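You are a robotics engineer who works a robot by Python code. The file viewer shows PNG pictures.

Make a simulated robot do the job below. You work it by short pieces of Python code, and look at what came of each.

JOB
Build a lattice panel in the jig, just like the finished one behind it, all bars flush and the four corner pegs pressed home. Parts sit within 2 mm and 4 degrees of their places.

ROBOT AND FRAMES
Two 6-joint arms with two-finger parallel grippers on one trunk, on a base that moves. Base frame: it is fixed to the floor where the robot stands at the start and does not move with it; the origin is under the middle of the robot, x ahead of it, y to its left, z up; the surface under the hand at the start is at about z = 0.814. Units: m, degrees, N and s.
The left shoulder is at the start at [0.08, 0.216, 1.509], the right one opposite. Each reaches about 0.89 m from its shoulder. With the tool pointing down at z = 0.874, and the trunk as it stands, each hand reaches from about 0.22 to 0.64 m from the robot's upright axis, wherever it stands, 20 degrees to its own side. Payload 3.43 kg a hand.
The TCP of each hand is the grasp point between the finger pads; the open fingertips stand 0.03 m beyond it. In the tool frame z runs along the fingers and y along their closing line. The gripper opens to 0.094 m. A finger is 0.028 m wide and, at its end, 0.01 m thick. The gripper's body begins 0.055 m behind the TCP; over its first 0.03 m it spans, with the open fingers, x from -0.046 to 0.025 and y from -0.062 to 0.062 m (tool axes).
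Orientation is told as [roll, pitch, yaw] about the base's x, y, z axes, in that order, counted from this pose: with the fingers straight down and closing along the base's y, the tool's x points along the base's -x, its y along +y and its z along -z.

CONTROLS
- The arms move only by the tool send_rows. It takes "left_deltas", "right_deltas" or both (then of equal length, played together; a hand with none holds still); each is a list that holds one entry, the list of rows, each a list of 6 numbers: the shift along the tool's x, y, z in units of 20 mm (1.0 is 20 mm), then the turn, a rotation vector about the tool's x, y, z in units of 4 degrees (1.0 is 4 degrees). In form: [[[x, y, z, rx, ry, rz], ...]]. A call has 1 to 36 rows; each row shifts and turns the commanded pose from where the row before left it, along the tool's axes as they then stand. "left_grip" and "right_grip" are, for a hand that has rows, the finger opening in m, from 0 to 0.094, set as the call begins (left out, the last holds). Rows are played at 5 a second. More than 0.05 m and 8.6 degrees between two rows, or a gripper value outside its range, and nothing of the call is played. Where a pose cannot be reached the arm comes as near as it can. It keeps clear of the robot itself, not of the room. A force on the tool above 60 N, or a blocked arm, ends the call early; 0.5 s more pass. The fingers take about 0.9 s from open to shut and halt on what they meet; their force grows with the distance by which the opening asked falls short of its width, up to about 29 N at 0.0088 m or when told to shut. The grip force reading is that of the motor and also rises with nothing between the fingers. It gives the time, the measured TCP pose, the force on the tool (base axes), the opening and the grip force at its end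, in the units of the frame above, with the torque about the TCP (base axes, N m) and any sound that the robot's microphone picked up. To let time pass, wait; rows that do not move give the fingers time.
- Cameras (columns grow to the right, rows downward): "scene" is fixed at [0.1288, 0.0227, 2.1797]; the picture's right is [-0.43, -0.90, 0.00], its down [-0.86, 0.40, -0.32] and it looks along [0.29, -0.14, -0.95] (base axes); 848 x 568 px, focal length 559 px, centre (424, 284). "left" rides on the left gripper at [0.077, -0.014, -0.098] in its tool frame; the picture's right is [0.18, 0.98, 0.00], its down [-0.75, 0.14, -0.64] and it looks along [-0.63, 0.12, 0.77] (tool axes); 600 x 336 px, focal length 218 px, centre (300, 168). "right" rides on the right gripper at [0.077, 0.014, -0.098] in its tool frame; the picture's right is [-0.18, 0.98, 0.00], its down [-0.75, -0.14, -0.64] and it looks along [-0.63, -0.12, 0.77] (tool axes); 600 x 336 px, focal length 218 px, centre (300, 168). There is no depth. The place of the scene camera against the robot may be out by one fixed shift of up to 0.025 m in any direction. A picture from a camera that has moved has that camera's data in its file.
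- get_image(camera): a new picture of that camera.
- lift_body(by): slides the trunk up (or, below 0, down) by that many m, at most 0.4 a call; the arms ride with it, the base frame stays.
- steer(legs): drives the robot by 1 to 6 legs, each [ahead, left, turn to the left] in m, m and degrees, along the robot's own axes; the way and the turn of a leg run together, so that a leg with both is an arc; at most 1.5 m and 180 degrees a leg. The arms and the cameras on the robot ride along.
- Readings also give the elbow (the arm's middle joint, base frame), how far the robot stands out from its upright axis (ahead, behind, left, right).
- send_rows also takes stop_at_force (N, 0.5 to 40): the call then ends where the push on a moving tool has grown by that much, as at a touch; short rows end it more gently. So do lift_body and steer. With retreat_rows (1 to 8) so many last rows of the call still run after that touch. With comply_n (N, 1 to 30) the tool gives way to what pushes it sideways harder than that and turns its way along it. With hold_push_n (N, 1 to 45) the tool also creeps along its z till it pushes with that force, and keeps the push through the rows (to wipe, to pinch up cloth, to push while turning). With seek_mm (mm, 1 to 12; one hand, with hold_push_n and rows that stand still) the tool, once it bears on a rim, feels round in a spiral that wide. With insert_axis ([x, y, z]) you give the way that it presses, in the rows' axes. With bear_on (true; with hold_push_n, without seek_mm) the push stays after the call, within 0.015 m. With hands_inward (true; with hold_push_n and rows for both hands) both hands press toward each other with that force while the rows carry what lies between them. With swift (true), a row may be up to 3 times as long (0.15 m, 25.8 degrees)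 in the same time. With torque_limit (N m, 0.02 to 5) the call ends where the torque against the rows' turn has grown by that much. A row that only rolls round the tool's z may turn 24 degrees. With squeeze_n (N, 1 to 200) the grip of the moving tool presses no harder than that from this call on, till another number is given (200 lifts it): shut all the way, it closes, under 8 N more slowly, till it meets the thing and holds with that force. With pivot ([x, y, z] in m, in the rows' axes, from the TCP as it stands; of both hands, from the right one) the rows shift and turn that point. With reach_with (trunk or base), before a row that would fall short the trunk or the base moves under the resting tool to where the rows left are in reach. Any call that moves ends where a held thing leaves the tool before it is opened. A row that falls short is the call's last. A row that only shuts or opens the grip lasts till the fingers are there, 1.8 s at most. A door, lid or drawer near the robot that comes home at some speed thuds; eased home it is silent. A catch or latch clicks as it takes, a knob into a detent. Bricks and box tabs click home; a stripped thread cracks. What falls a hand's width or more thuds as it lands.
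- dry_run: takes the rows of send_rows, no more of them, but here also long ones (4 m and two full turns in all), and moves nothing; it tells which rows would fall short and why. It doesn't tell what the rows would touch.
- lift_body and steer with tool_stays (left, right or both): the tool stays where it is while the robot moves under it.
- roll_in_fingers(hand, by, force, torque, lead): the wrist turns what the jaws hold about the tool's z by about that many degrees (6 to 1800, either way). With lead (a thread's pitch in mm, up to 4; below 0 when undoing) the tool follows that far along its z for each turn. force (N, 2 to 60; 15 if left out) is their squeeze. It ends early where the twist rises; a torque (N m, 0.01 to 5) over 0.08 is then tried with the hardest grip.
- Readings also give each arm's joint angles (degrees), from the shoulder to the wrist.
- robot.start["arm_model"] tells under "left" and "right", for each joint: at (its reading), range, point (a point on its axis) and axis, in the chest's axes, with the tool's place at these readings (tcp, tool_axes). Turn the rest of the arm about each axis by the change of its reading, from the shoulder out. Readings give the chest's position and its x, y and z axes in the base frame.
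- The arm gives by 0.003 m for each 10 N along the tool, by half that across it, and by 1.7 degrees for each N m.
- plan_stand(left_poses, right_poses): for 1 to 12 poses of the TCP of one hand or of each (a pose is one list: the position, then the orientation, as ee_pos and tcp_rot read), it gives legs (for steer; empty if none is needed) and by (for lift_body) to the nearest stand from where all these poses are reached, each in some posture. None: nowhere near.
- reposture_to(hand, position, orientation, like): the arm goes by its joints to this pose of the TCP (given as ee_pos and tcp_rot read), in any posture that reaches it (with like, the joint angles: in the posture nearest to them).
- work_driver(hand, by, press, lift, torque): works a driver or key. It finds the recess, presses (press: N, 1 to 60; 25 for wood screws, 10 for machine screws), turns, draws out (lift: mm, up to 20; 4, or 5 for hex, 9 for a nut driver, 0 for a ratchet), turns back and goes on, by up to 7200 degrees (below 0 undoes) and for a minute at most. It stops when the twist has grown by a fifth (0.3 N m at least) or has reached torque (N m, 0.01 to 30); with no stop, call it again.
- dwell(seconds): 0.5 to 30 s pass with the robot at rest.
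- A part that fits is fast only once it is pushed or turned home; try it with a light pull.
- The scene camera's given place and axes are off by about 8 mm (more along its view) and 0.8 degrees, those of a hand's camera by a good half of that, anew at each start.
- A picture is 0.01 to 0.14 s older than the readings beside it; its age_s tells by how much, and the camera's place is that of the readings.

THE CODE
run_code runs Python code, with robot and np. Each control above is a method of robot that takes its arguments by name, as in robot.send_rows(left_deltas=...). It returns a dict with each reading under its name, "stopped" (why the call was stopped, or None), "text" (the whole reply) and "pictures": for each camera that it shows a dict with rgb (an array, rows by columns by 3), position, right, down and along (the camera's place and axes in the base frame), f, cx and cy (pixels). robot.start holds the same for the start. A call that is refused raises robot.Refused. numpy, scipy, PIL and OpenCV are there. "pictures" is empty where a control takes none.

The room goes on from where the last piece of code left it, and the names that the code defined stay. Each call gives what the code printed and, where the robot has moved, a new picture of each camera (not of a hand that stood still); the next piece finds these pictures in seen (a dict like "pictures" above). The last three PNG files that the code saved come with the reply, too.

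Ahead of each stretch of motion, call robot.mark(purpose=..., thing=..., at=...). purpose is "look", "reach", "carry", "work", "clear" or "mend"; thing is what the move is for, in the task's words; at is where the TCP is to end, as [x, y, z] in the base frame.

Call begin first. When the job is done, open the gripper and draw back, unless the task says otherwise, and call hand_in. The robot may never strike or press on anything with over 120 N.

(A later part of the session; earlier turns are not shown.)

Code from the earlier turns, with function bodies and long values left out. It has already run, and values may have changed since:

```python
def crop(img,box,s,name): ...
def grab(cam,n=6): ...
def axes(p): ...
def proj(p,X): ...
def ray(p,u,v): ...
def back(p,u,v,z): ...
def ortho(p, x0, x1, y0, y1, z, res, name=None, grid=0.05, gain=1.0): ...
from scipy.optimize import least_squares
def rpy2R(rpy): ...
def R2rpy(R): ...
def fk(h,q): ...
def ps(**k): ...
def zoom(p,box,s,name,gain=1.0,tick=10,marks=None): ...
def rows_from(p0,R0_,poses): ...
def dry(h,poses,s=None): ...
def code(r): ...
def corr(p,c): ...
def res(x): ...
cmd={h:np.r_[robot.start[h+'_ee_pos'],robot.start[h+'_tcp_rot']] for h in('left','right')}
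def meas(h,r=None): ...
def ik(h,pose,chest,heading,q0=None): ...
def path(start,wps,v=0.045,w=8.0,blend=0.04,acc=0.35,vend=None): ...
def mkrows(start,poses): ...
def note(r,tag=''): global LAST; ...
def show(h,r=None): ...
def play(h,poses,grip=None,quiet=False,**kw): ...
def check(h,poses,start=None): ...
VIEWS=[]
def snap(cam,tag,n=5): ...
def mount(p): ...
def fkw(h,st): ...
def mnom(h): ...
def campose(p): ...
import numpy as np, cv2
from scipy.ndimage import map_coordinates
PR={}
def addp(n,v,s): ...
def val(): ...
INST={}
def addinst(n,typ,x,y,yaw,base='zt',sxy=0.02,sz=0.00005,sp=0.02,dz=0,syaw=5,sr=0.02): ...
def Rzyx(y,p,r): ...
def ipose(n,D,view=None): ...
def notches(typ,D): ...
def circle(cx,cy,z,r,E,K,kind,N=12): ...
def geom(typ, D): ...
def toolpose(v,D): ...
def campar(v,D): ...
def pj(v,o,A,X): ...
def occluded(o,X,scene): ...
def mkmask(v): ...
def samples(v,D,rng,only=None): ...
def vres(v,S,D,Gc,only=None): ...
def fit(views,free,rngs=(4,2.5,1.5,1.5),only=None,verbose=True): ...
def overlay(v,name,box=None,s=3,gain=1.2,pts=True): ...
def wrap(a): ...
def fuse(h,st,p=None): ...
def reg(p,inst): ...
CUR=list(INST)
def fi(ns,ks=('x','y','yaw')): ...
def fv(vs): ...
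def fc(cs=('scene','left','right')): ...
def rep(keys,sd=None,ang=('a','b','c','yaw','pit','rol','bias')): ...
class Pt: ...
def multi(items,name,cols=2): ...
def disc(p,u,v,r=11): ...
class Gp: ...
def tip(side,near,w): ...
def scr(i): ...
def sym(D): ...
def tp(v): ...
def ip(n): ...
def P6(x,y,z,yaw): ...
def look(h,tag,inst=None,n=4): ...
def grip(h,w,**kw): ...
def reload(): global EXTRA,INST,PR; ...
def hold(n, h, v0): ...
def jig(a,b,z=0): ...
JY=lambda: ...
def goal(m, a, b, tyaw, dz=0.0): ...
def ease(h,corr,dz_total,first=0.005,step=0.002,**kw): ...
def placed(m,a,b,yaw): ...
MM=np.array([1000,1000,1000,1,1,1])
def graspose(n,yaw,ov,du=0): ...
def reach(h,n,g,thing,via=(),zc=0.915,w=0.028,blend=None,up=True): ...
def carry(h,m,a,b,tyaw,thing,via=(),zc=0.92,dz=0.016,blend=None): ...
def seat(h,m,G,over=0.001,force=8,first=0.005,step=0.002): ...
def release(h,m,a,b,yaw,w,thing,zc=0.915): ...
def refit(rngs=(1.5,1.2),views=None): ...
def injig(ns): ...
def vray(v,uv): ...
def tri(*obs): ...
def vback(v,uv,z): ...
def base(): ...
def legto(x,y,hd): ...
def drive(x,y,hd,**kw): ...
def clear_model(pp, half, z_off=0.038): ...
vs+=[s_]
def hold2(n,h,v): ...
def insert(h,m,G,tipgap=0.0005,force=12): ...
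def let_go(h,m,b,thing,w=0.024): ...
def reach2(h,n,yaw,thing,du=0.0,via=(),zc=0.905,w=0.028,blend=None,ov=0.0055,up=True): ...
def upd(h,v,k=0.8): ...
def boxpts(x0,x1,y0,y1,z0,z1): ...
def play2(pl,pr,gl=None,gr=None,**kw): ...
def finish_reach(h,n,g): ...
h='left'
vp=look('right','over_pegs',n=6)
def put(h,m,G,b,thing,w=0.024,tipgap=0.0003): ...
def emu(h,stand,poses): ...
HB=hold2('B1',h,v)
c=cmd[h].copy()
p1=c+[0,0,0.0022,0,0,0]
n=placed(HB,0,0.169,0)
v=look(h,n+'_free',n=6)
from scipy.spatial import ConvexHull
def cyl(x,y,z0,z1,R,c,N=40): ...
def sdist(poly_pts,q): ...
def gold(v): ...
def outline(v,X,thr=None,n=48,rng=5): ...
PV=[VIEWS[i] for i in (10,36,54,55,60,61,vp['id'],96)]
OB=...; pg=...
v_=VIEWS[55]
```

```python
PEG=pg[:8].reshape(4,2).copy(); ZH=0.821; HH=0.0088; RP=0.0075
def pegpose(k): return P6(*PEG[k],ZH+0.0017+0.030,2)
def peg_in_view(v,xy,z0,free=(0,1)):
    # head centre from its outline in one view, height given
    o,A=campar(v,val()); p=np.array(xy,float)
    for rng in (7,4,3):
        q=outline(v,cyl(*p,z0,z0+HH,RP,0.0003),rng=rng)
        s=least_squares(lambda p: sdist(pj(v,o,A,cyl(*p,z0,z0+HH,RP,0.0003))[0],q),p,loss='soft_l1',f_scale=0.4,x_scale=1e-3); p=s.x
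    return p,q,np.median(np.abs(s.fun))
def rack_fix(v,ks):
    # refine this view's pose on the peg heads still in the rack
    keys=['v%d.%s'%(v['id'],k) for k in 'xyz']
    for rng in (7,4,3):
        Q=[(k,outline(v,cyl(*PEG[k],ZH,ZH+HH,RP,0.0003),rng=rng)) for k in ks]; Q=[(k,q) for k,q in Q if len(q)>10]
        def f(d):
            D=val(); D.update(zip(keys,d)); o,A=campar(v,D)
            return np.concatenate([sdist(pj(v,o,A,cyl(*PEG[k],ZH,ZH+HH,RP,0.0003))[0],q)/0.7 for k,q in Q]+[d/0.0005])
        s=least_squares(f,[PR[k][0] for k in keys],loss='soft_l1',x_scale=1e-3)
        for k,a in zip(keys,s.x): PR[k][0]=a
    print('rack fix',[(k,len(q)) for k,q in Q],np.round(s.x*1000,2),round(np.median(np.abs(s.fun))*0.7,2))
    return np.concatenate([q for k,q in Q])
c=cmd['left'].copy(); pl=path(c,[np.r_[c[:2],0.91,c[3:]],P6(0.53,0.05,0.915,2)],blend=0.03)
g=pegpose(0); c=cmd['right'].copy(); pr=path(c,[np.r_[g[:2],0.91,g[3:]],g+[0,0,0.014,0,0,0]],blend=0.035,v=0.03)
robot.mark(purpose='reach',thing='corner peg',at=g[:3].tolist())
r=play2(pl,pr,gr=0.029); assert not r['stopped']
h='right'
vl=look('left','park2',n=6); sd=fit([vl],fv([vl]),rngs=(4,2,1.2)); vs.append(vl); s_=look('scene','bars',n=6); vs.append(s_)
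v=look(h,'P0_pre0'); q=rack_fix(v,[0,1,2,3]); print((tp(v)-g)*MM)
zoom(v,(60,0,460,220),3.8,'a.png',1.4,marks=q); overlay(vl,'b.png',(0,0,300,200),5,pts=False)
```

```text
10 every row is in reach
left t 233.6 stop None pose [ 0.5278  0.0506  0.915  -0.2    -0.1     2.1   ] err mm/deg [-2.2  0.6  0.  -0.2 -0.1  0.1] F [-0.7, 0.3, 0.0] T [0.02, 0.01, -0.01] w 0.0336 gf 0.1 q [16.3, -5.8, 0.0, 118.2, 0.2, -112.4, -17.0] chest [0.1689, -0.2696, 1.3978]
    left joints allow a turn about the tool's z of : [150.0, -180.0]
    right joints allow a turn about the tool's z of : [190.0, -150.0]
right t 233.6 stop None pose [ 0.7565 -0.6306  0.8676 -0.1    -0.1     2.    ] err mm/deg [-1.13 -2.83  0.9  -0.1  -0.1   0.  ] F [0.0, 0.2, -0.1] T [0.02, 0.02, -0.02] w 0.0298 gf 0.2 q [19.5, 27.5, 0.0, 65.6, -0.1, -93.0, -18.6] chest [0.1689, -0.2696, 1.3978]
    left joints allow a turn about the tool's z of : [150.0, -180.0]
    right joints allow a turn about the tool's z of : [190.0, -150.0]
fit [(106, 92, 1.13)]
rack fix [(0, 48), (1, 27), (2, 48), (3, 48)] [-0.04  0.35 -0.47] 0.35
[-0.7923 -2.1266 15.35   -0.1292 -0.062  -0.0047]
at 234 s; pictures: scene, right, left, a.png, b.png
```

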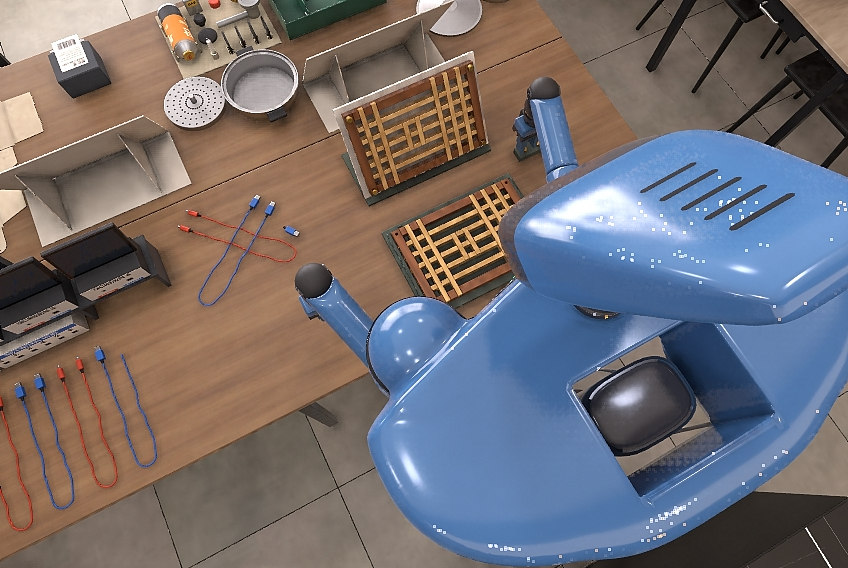

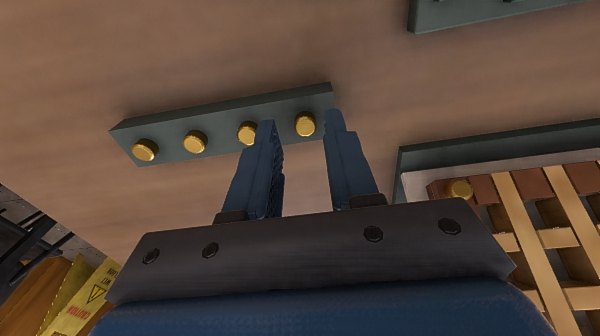

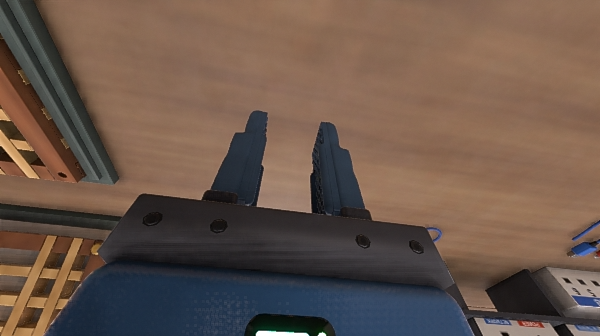

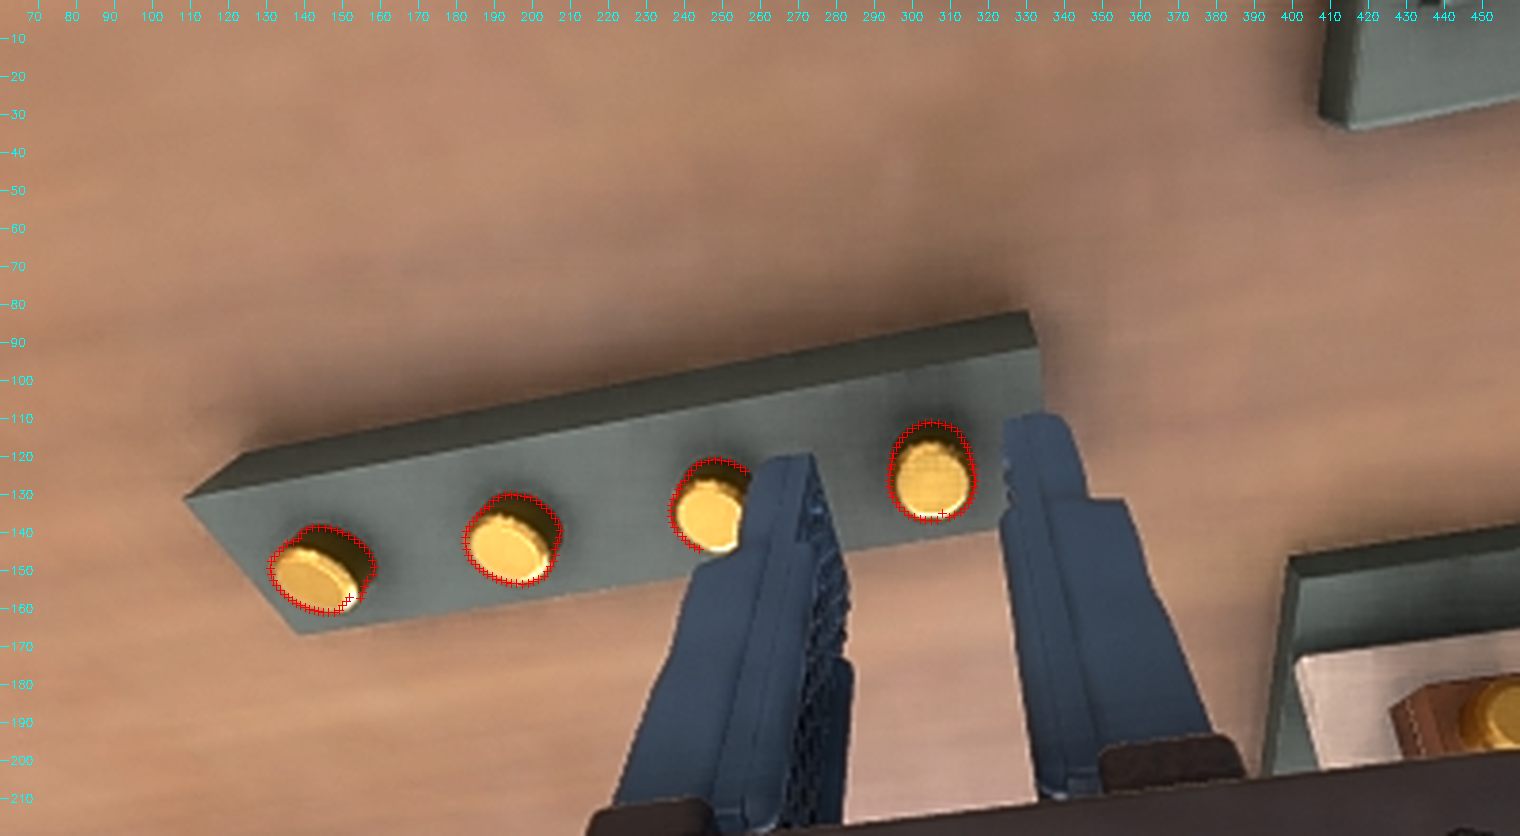

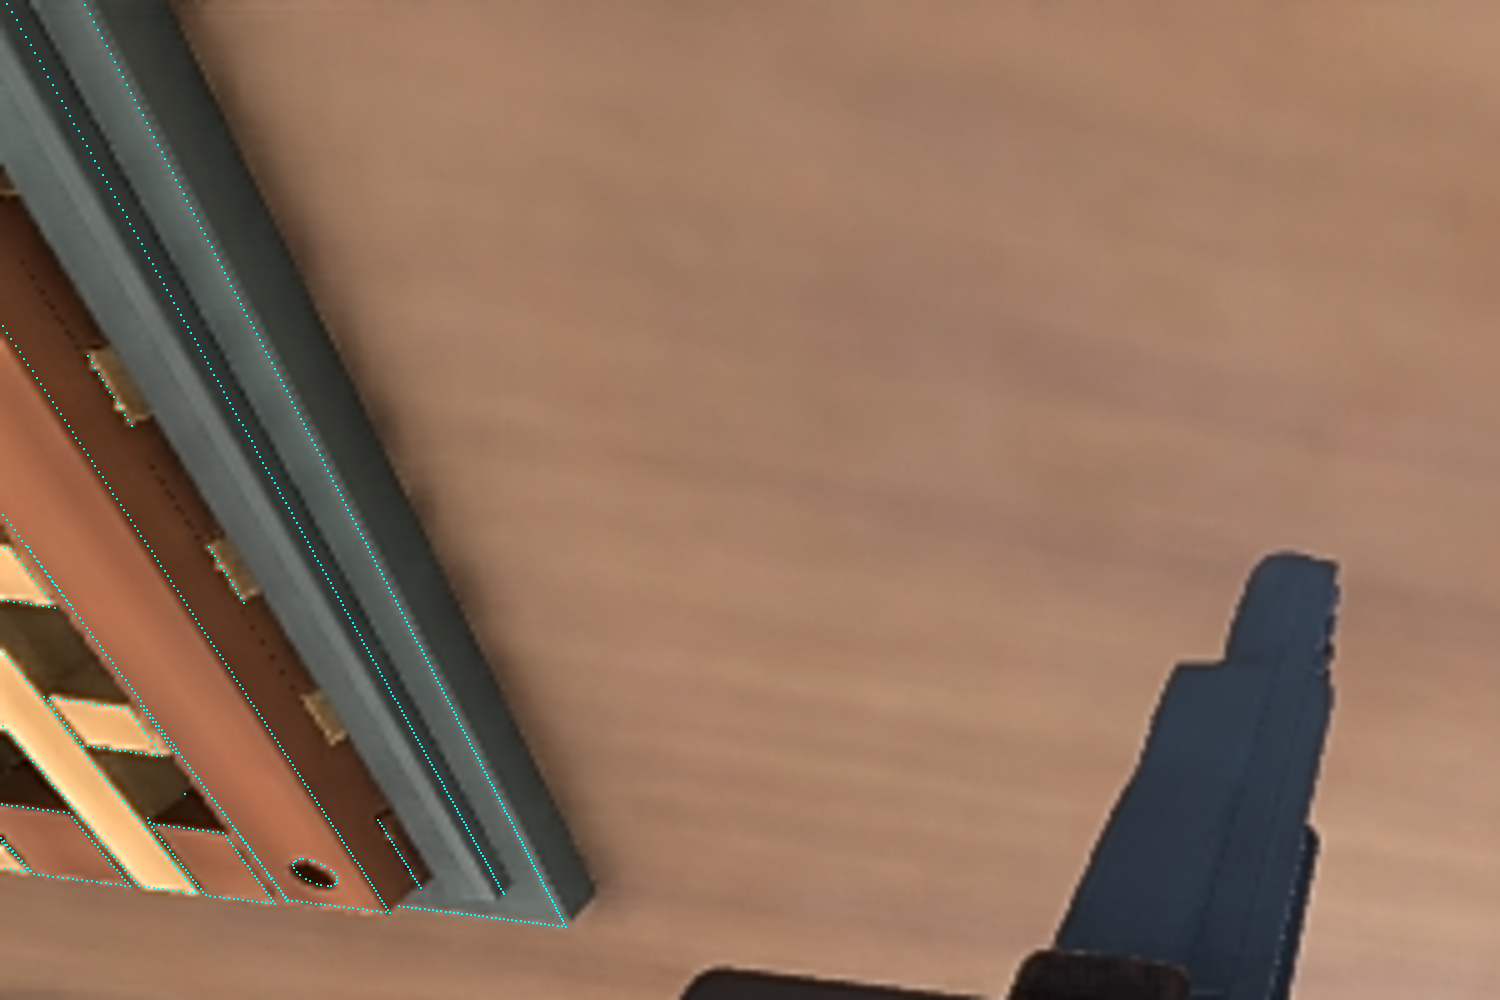

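```python
for n in CUR:
    if n.endswith('j') and INST[n]['type'] in('CL','CB','SH'): PR[n+'.z'][2]=0.002; PR[n+'.pit'][2]=0.5
sd=refit(views=[w for w in vs if w['id']>=36 or w['id'] in(0,1,2)]); injig([n for n in CUR if n.endswith('j')]); rep(fi(['J']),sd)
def peg_down(k,g,v,rest):
    upd(h,v,0.8); c=cmd[h].copy(); p1=g.copy(); p1[2]=0.5*(c[2]+g[2]); p2=g.copy(); p2[2]=0.15*c[2]+0.85*g[2]
    r=play(h,[p1,p2,g]); assert not r['stopped']
    v=look(h,'P%d_pre'%k); q=rack_fix(v,rest); e=(tp(v)-g)*MM; print('off grasp',e); upd(h,v,0.4)
    return v,e
v,e=peg_down(0,g,v,[0,1,2,3]); assert np.abs(e[:2]).max()<1.8 and abs(e[2])<1.5
r=grip(h,0.0); v1=look(h,'P0_grip')
multi([(v,(260,90,350,170),8,1.5),(v1,(260,90,350,170),8,1.5)],'a.png',2)
```

```text
refit 22s
   BAj [-108.47   -0.15    0.61] yaw 89.96 pit 0.03 rol 0.35
   L1j [-35.31  -0.11   0.45] yaw 89.92 pit 0.01 rol 0.12
   L3j [-0.19 -0.15  0.49] yaw 89.96 pit -0.03 rol 0.07
   L4j [-70.38  -0.18   0.52] yaw 89.92 pit 0.00 rol 0.13
   L2j [34.95 -0.07  0.51] yaw 89.95 pit -0.00 rol -0.21
   L5j [69.85 -0.29  0.6 ] yaw 89.92 pit -0.02 rol -0.41
   BBj [108.11  -0.08   0.71] yaw 89.94 pit -0.03 rol -0.65
   C5j [  -0.25 -133.94    0.58] yaw 0.06 pit -0.01 rol 0.03
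   S1j [ 0.09 34.93  0.59] yaw 0.02 pit -0.06 rol -0.06
   S2j [-0.   -0.12  0.68] yaw 0.07 pit -0.01 rol -0.03
   C4j [ -0.27 133.81   0.53] yaw 0.05 pit -0.06 rol -0.11
   C3j [-0.08 99.02  0.59] yaw 0.01 pit -0.03 rol 0.02
   C2j [ -0.35 -63.96   0.48] yaw -0.07 pit -0.08 rol -0.13
   C1j [ -0.39 -99.35   0.89] yaw 0.09 pit 0.03 rol -0.19
   B2j [  -0.36 -169.     -0.01] yaw 0.13 pit -0.23 rol -0.05
   B1j [ -0.16 168.43   0.61] yaw 0.04 pit -0.00 rol -0.11
J.x 568.34~0.11; J.y -362.22~0.07; J.yaw 2.01~0.02
right t 234.5 stop None pose [ 0.7581 -0.6281  0.8511 -0.1    -0.1     2.    ] err mm/deg [ 0.47 -0.33 -1.6  -0.1  -0.1   0.  ] F [0.6, 0.1, -0.3] T [0.0, -0.05, 0.02] w 0.0298 gf 0.0 q [19.2, 27.9, 0.0, 62.0, -0.1, -89.9, -18.3] chest [0.1689, -0.2698, 1.3978]
    right joints allow a turn about the tool's z of : [190.0, -150.0]
rack fix [(0, 48), (1, 31), (2, 48), (3, 48)] [ 0.09  0.12 -0.19] 0.34
off grasp [ 0.4911  0.3777 -1.0128 -0.1283 -0.0127 -0.0181]
right t 235.3 stop None pose [ 0.7584 -0.6281  0.8508 -0.1    -0.1     2.    ] err mm/deg [ 0.58 -0.48 -1.49 -0.07 -0.1   0.01] F [-0.3, -0.8, -0.2] T [0.01, -0.02, 0.04] w 0.0146 gf 28.6 q [19.2, 27.9, 0.0, 61.9, -0.1, -89.8, -18.3] chest [0.169, -0.2698, 1.3978]
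    left_mean force : [-0.1, -0.27, 0.19]
    right_mean force : [0.28, 0.07, 0.33]
    right joints allow a turn about the tool's z of : [190.0, -150.0]
at 235 s; pictures: scene, right, a.png
```

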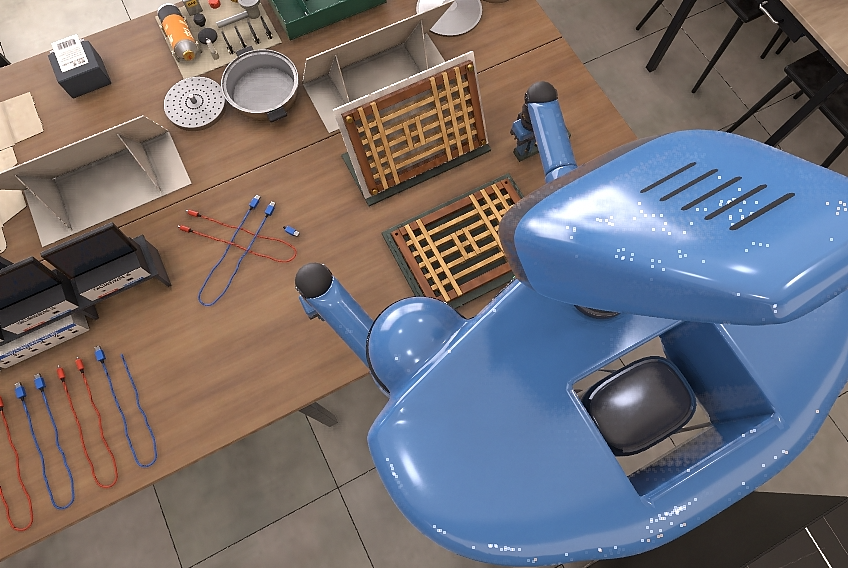

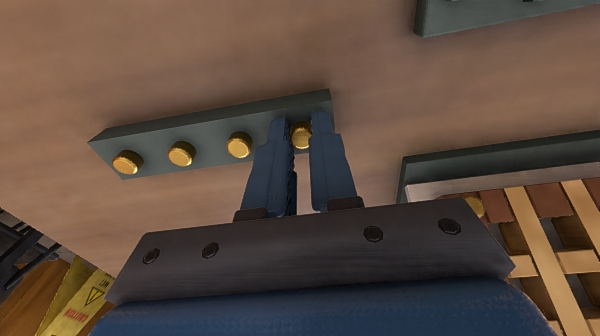

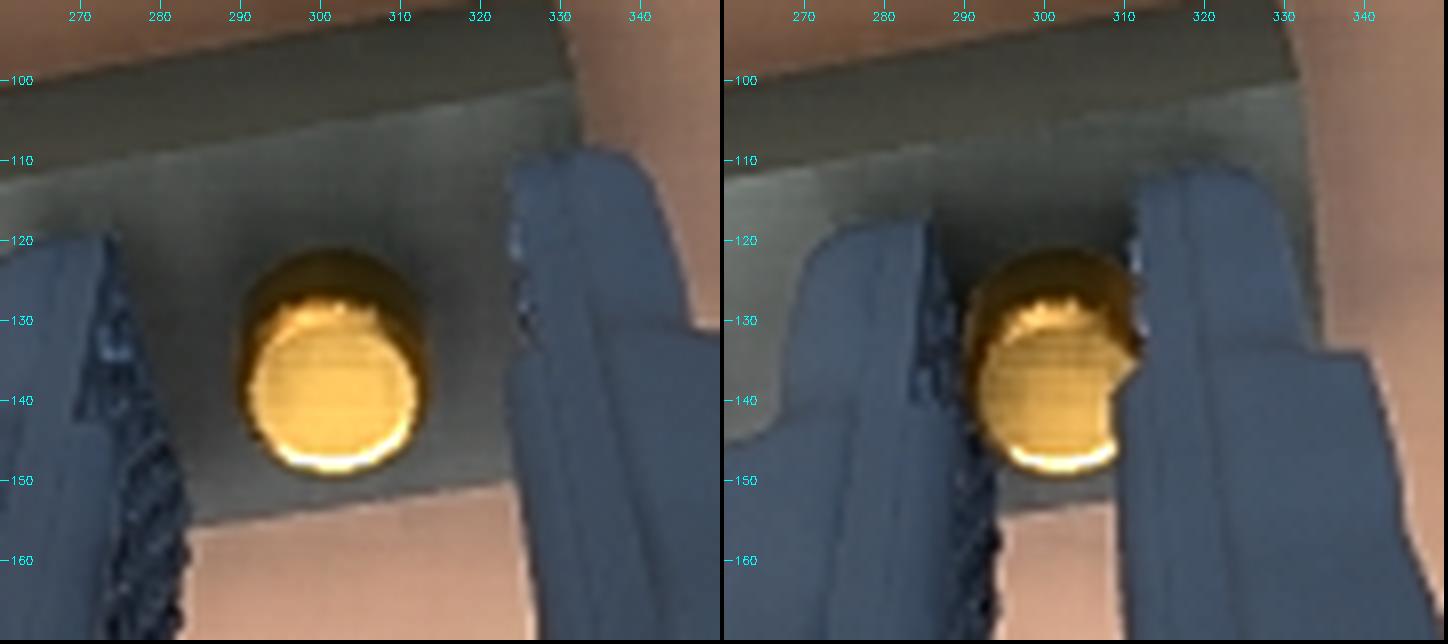

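```python
def holepos(k):
    D=val(); n='B2j' if k[1]=='R' else 'B1j'; t,R=ipose(n,D); a=t+R@np.array([0.108*(1 if k[0]=='F' else -1),0,0])
    m='BBj' if k[0]=='F' else 'BAj'; t,R=ipose(m,D); b=t+R@np.array([0.169*(1 if k[1]=='L' else -1),0,0])
    return (0.6*a+0.4*b)[:2],a[:2],b[:2]
def peg_hold(k,v):
    T=tp(v); d=Rzyx(T[5],T[4],T[3]).T@(np.r_[PEG[k],ZH]-T[:3]); d[1]=0; print('peg in hand mm',d*1000); return d
def peg_goal(k,d):
    p=np.r_[holepos(k)[0],0.834]-Rzyx(2,0,0)@d; return np.r_[p,0,0,2]
def peg_carry(k,d,via=()):
    G=peg_goal(k,d); c=cmd[h].copy(); zc=0.912
    pp=path(c,[np.r_[c[:2],zc,c[3:]]]+list(via)+[np.r_[G[:2],zc,G[3:]],G+[0,0,0.028,0,0,0]],blend=[0.025]+[0.15]*len(via)+[0.014],v=0.04); t=check(h,np.r_[pp,[G]]); print(len(pp),t); assert 'every row' in t
    robot.mark(purpose='carry',thing='corner peg',at=G[:3].tolist())
    r=play(h,pp); assert not r['stopped']
    v=look(h,'peg_'+k,n=6); v['hide']=[[(283,95),(318,95),(318,160),(283,160)]]; sd=fit([v],fv([v]),rngs=(3,1.5,1.2)); e=tp(v)-G; print('off goal',e*MM,(v['tool']-G)*MM); upd(h,v,0.8); vs.append(v)
    return v,G,e
print([np.round(np.array(holepos(k))*1000,2) for k in('FR','NR','FL','NL')])
d=peg_hold(0,v)
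v,G,e=peg_carry('FR',d)
overlay(v,'a.png',(200,0,420,200),6.5,gain=1.5,pts=False); zoom(v,(260,70,350,170),10,'b.png',1.7)
```

```text
[array([[ 681.95, -527.23],
       [ 681.83, -527.1 ],
       [ 682.13, -527.42]]), array([[ 465.89, -535.13],
       [ 465.98, -535.17],
       [ 465.75, -535.08]]), array([[ 670.38, -189.88],
       [ 670.21, -190.05],
       [ 670.64, -189.61]]), array([[ 454.26, -197.57],
       [ 454.35, -197.76],
       [ 454.14, -197.28]])]
peg in hand mm [ -0.5107   0.     -30.6878]
8 every row is in reach
right t 237.4 stop None pose [ 0.6821 -0.5269  0.8924  0.1    -0.2     2.1   ] err mm/deg [-0.36  0.31 -0.29  0.1  -0.2   0.1 ] F [-0.2, 0.1, -0.4] T [-0.04, 0.04, -0.02] w 0.0146 gf 29.0 q [9.1, 11.6, 0.0, 93.6, 0.3, -105.0, -8.1] chest [0.169, -0.2698, 1.3978]
    right joints allow a turn about the tool's z of : [180.0, -160.0]
fit [(111, 244, 0.32)]
off goal [ 0.2132  0.7261 26.8293  0.1829 -0.1949 -0.0582] [-0.1344  0.9425 28.2544  0.1965 -0.218  -0.0092]
at 237 s; pictures: scene, right, a.png, b.png
```

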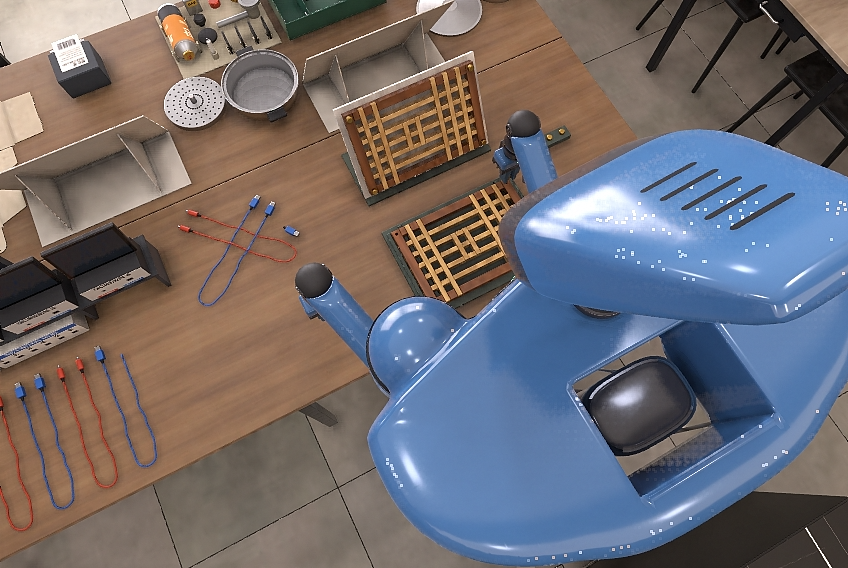

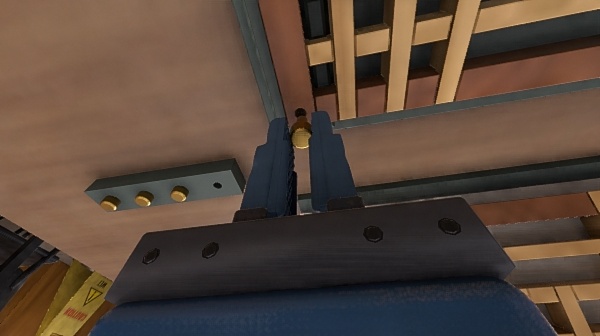

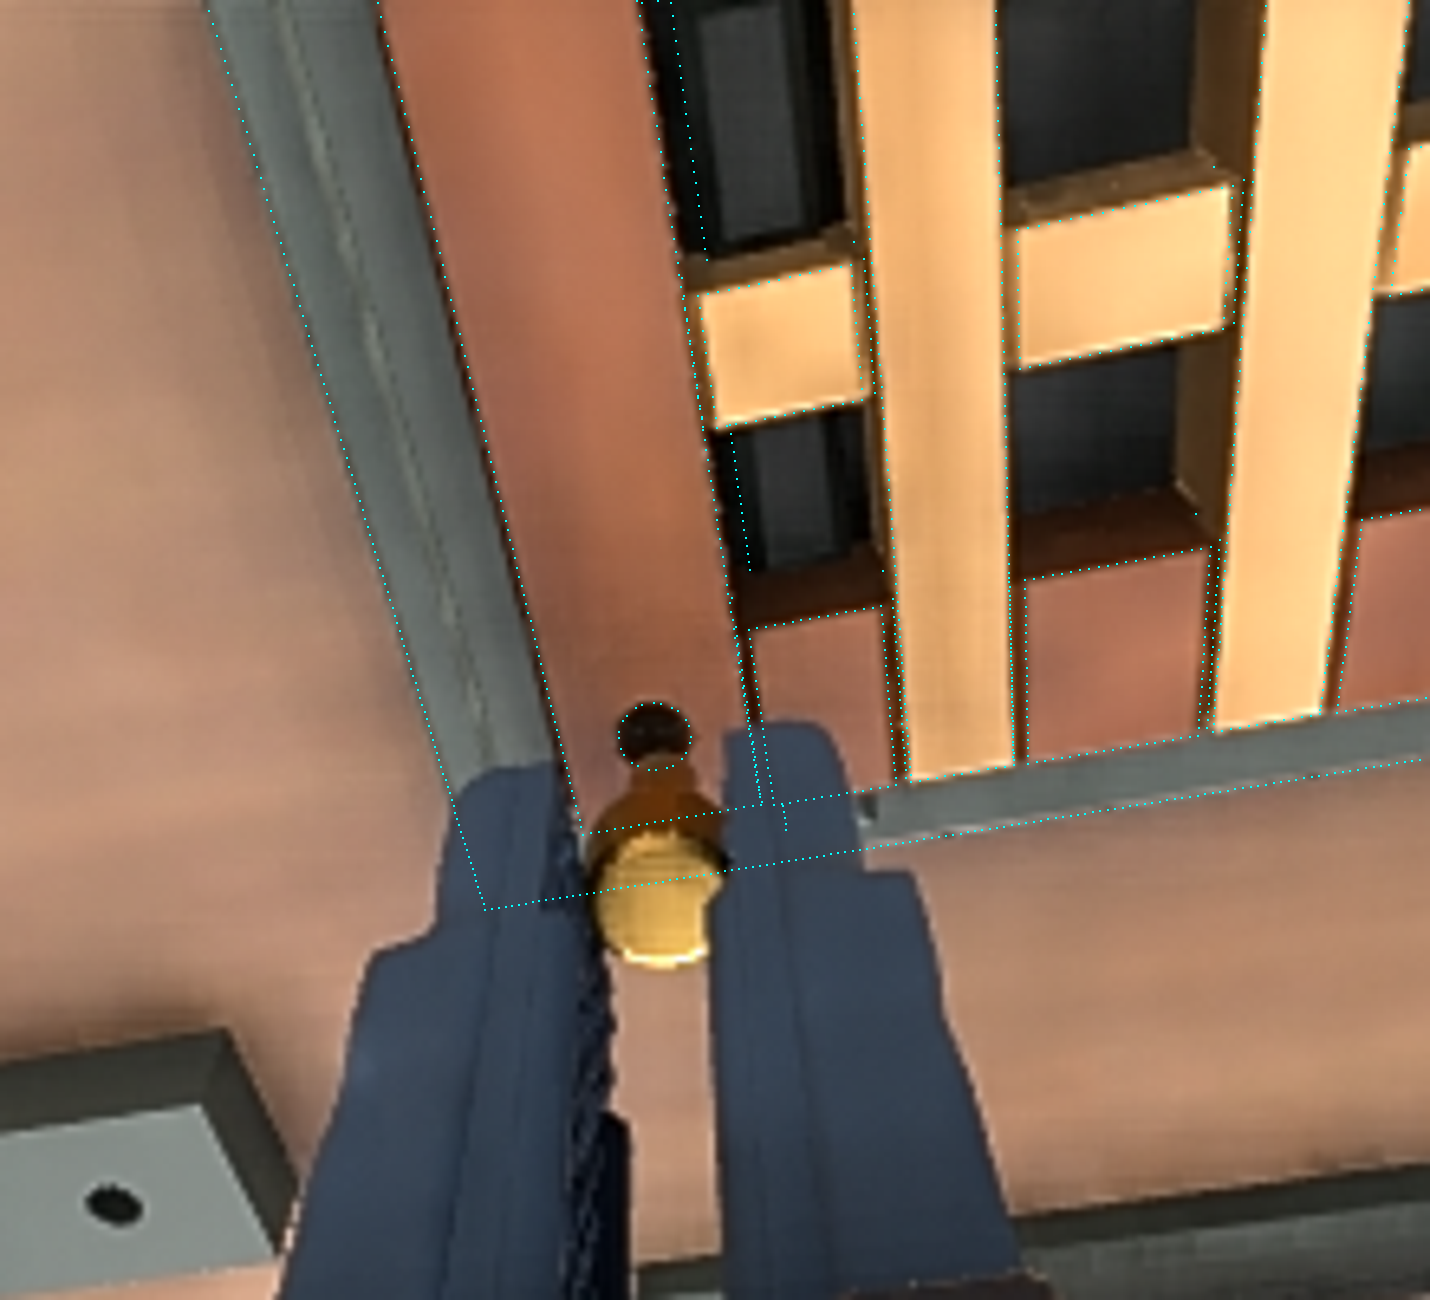

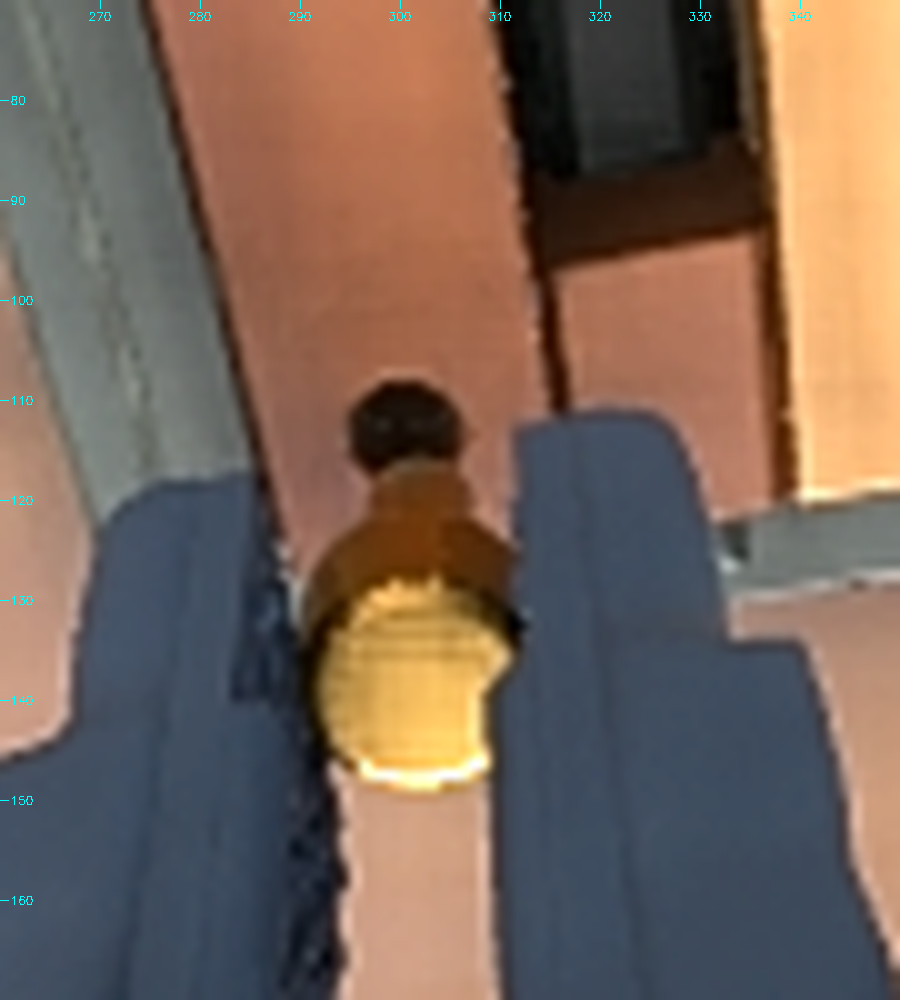

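```python
def peg_in(k,G,end=0.0,force=10):
    c=cmd[h].copy(); T=G.copy(); T[2]+=end
    zs=[c[2]-0.002,c[2]-0.005]; n=int(np.ceil((zs[-1]-T[2])/0.002)); zs+=list(zs[-1]+(T[2]-zs[-1])*np.arange(1,n+1)/n)+[T[2]]*2
    poses=[]
    for i,z in enumerate(zs):
        p=c+(T-c)*(0.6 if i==0 else 1); p[2]=z; poses.append(p)
    r=play(h,poses,stop_at_force=force)
    v=look(h,'pegin_'+k); v['hide']=[[(283,95),(318,95),(318,160),(283,160)]]; sd=fit([v],fv([v]),rngs=(3,1.5,1.2)); e=(tp(v)-G)*MM; print('off goal',e,(v['tool']-G)*MM)
    if r['stopped']: cmd[h][2]=tp(v)[2]
    return r,v,e
r,v,e=peg_in('FR',G)
zoom(v,(260,70,350,170),10,'b.png',1.7)
```

```text
right t 241.0 stop stopped in row 16 (right hand): the force on the tool changed by as much as was asked; the commanded pose now lies on the row's line, as far along as the tool got pose [ 0.6822 -0.5278  0.8686  0.3     0.      2.    ] err mm/deg [-0.26 -0.59  3.91  0.3   0.    0.  ] F [-0.9, -0.2, 0.8] T [0.02, 0.09, 0.01] w 0.0146 gf 28.6 q [9.3, 11.4, 0.0, 89.8, 0.3, -101.2, -8.3] chest [0.1685, -0.2695, 1.3977]
    left_mean force : [-0.01, 0.52, -0.32]
    right_mean force : [-2.15, -0.27, 9.03]
    right joints allow a turn about the tool's z of : [180.0, -160.0]
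    stopped in row 16 (right hand) : the force on the tool changed by as much as was asked; the commanded pose now lies on the row's line, as far along as the tool got
fit [(112, 237, 0.39)]
off goal [ 0.5424 -0.5348  4.8617  0.2846 -0.0155 -0.0505] [ 0.3161 -0.5517  5.1098  0.2901 -0.0472 -0.0271]
at 241 s; pictures: scene, right, b.png
```

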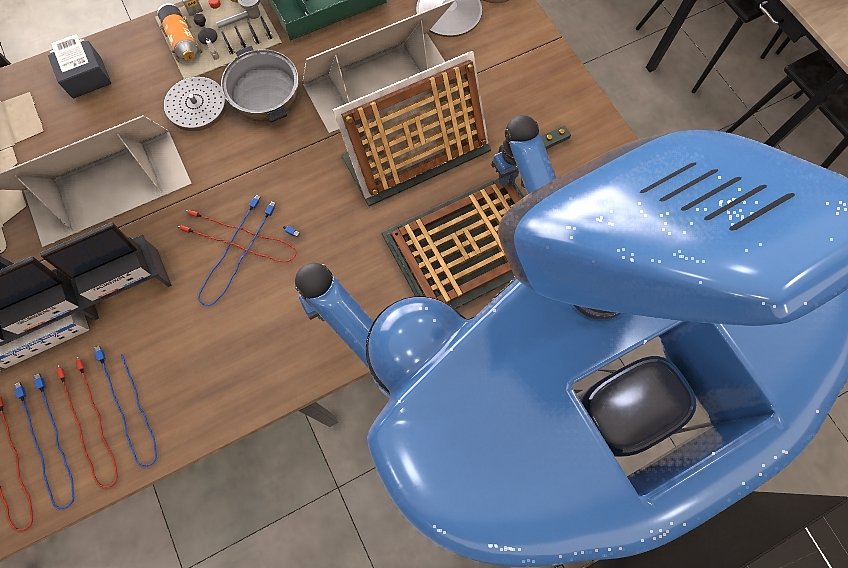

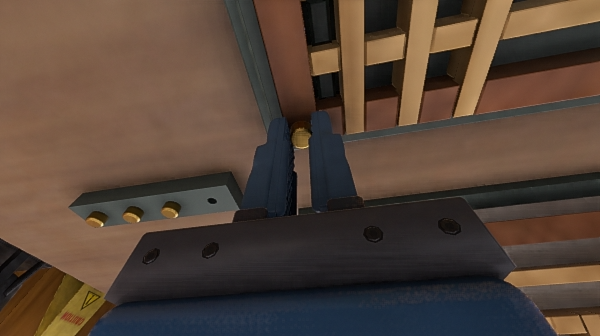

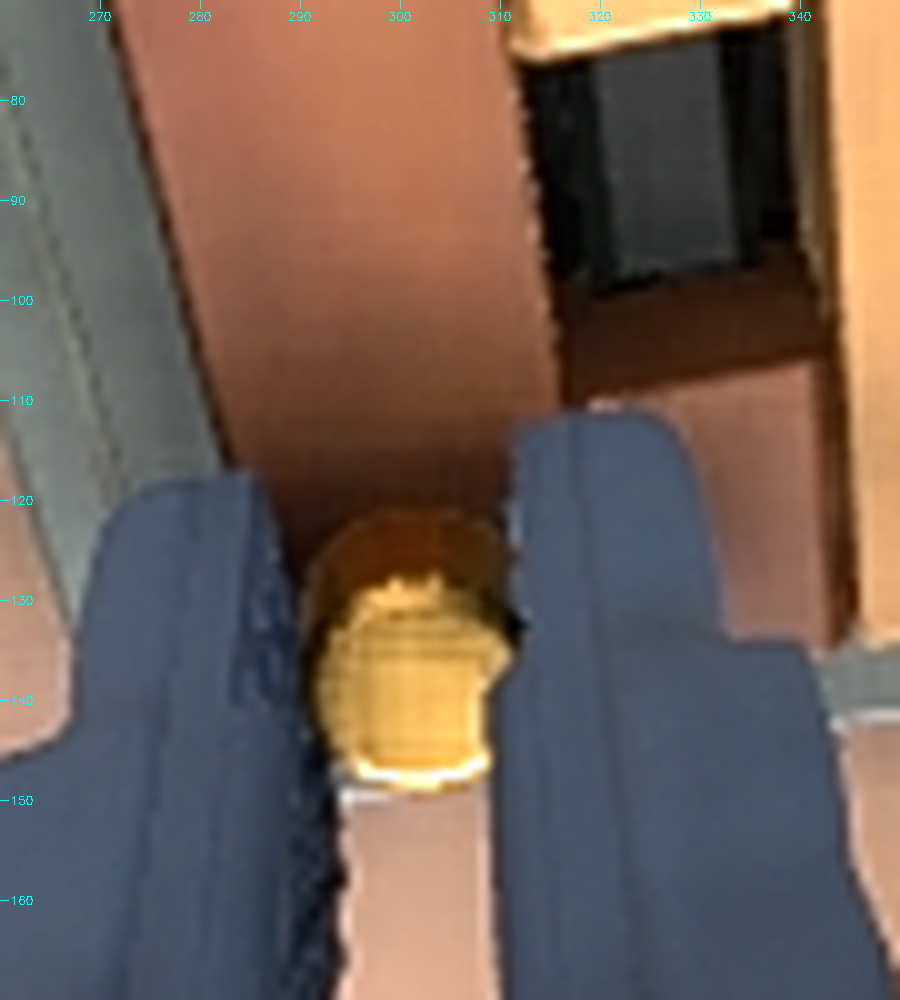

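```python
import inspect
print(cmd, G)
v=look('right','pegFR_b')
zoom(v,(150,100,450,336),3,'z1.png',1.0)
```

```text
{'left': array([ 0.53 ,  0.05 ,  0.915, -0.   , -0.   ,  2.   ]), 'right': array([ 0.6825, -0.5272,  0.8695,  0.    ,  0.    ,  2.    ])} [ 0.6825 -0.5272  0.8647  0.      0.      2.    ]
at 241 s; pictures: z1.png
```

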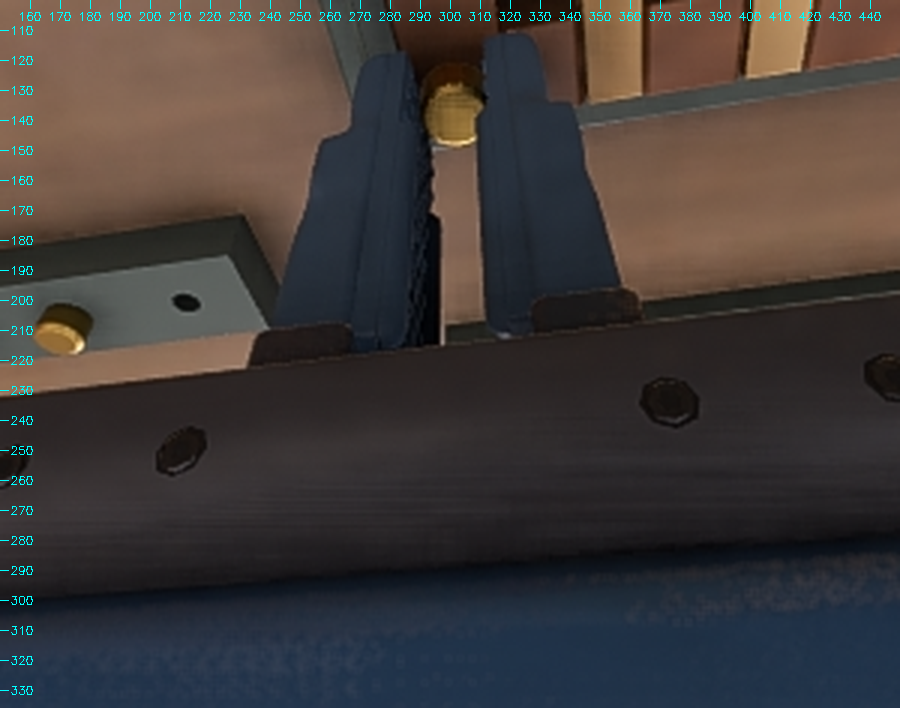

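```python
robot.mark(purpose='work',thing='corner peg',at=G[:3].tolist())
r=robot.send_rows(right_deltas=[[[0,0,0,0,0,0]]*6],hold_push_n=20); note(r,h)
print(r['text'])
v=look(h,'pegFR_c'); v['hide']=[[(283,95),(318,95),(318,160),(283,160)]]; sd=fit([v],fv([v]),rngs=(3,1.5,1.2)); print('off goal',(tp(v)-G)*MM,(v['tool']-G)*MM)
zoom(v,(240,90,370,180),7,'z1.png',1.3)
```

```text
time: 242.5
left_ee_pos: [0.5275, 0.05, 0.9133]
left_tcp_rot: [-0.1, -0.2, 2.0]
left_force: [-0.3, 0.5, 0.3]
left_mean force: [-0.09, 0.21, -0.01]
left_ft_torque: [-0.01, 0.02, -0.04]
left_gripper_width: 0.0336
left_grip_force: 0.1
left_joint angles: [16.1, -5.8, 0.0, 118.2, 0.1, -112.3, -16.9]
left_elbow: [0.237, -0.0525, 1.0324]
right_ee_pos: [0.6838, -0.5264, 0.8647]
right_tcp_rot: [0.0, -0.3, 1.9]
right_force: [-3.9, 0.6, 18.5]
right_mean force: [-3.21, 0.24, 12.6]
right_ft_torque: [-0.04, 0.13, 0.02]
right_gripper_width: 0.0146
right_grip_force: 28.7
right_joint angles: [9.2, 11.4, 0.0, 88.6, 0.2, -99.7, -8.3]
right_elbow: [0.3657, -0.4928, 1.0509]
right joints allow a turn about the tool's z of: [180.0, -160.0]
trunk travel left (down, up): [-0.729, 0.111]
robot x, y, heading: [0.1706, -0.2702, 2.9]
stands out: [0.547, 0.41, 0.365, 0.366]
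chest position: [0.1657, -0.2689, 1.3979]
chest axes: [[0.9987, 0.0503, 0.0021], [-0.0503, 0.9987, -0.001], [-0.0021, 0.0009, 1.0]]
heard: snap
fit [(114, 235, 0.31)]
off goal [ 0.6122 -0.3058 -0.0672  0.0741 -0.3864 -0.0778] [ 0.8951  0.2472  0.1293  0.0571 -0.3977 -0.0259]
at 242 s; pictures: scene, right, z1.png
```

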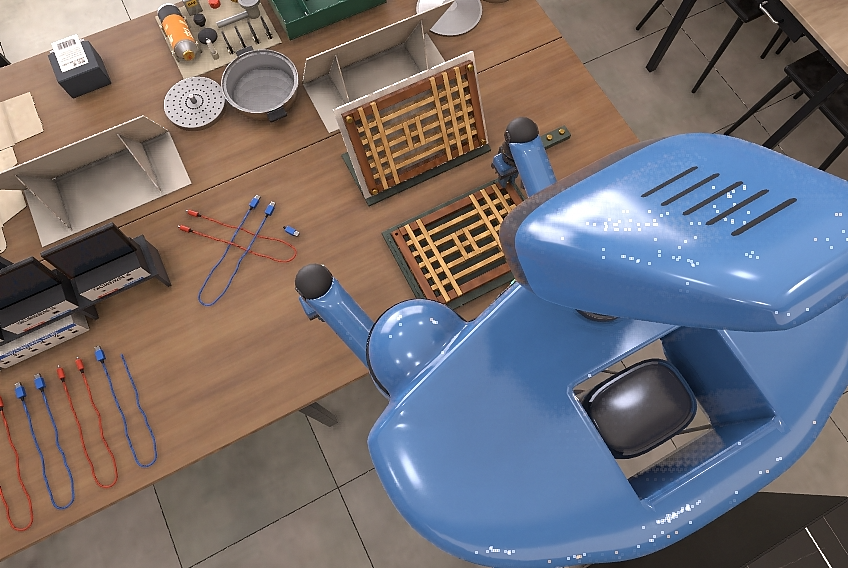

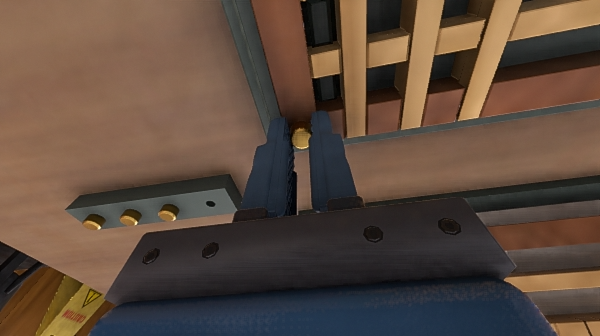

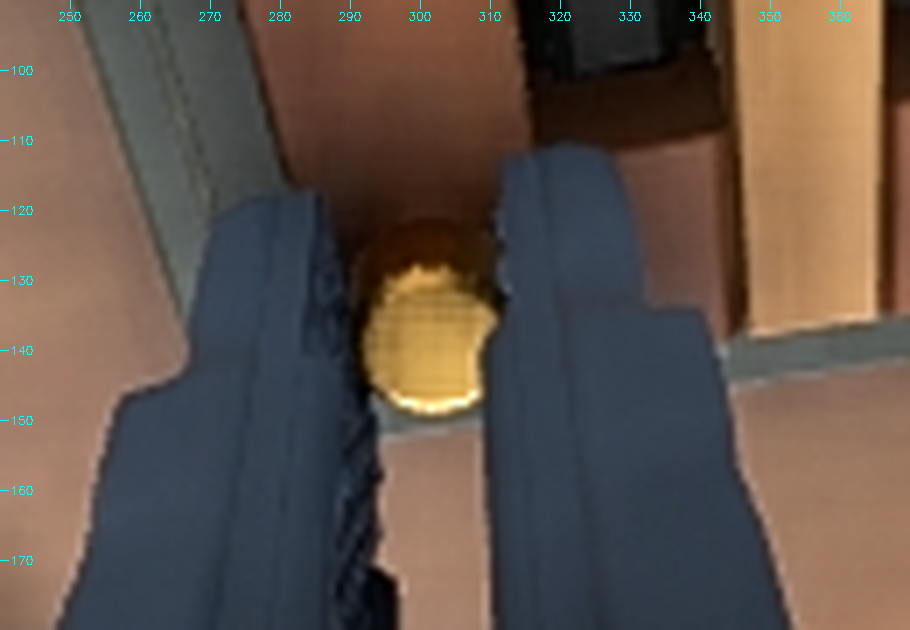

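```python
r=robot.get_image(camera='right'); print(r['text']); print(r.keys())
print(robot.dry_run(right_deltas=[[[0,0,-1,0,0,0]]])['text'])
```

```text
taken
dict_keys(['stopped', 'text', 'taken', 'pictures'])
every row is in reach
at 242 s; pictures: scene
```

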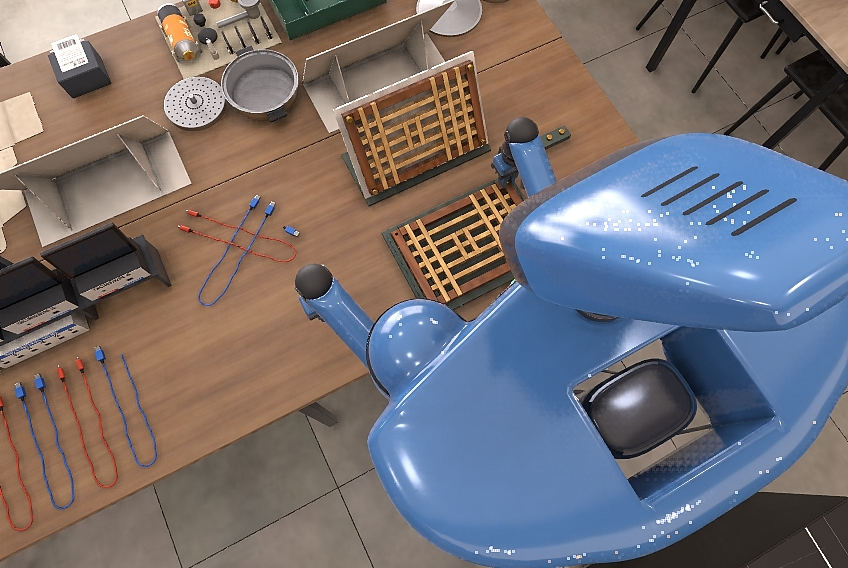

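```python
robot.mark(purpose='clear',thing='corner peg',at=(G[:3]+[0,0,0.04]).tolist())
r=grip(h,0.029); print(r['text'])
v=look(h,'pegFR_d'); v['hide']=[[(283,95),(318,95),(318,160),(283,160)]]; sd=fit([v],fv([v]),rngs=(3,1.5,1.2)); print('off goal',(tp(v)-G)*MM,(v['tool']-G)*MM)
zoom(v,(240,90,370,180),7,'z1.png',1.3)
```

```text
right t 244.5 stop None pose [ 0.6839 -0.5279  0.8634  0.3     0.2     2.    ] err mm/deg [ 1.44 -0.69 -6.15  0.3   0.2   0.  ] F [-1.3, -0.9, -0.5] T [0.02, 0.01, -0.01] w 0.0289 gf 0.1 q [9.3, 11.6, 0.0, 88.7, 0.3, -100.4, -8.3] chest [0.1692, -0.2689, 1.3971]
    left_mean force : [0.05, -0.15, -0.01]
    right_mean force : [-0.5, -0.17, 0.44]
    right joints allow a turn about the tool's z of : [180.0, -160.0]
time: 244.5
left_ee_pos: [0.5292, 0.0503, 0.9146]
left_tcp_rot: [-0.1, -0.1, 2.0]
left_force: [0.2, -0.4, -0.5]
left_mean force: [0.05, -0.15, -0.01]
left_ft_torque: [0.03, -0.01, 0.0]
left_gripper_width: 0.0336
left_grip_force: 0.0
left_joint angles: [16.1, -5.8, 0.0, 118.2, 0.1, -112.4, -16.9]
left_elbow: [0.2358, -0.0525, 1.035]
right_ee_pos: [0.6839, -0.5279, 0.8634]
right_tcp_rot: [0.3, 0.2, 2.0]
right_force: [-1.3, -0.9, -0.5]
right_mean force: [-0.5, -0.17, 0.44]
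right_ft_torque: [0.02, 0.01, -0.01]
right_gripper_width: 0.0289
right_grip_force: 0.1
right_joint angles: [9.3, 11.6, 0.0, 88.7, 0.3, -100.4, -8.3]
right_elbow: [0.3657, -0.4928, 1.0509]
right joints allow a turn about the tool's z of: [180.0, -160.0]
trunk travel left (down, up): [-0.729, 0.111]
robot x, y, heading: [0.1706, -0.2702, 2.9]
stands out: [0.548, 0.41, 0.365, 0.366]
chest position: [0.1692, -0.2689, 1.3971]
chest axes: [[0.9987, 0.0504, -0.0002], [-0.0504, 0.9987, 0.0], [0.0002, 0.0, 1.0]]
fit [(115, 224, 0.25)]
off goal [ 1.2096 -0.4759 -0.443   0.3183  0.1601 -0.0807] [ 1.7139 -0.0643 -0.3531  0.2921  0.1408 -0.051 ]
at 245 s; pictures: scene, right, z1.png
```

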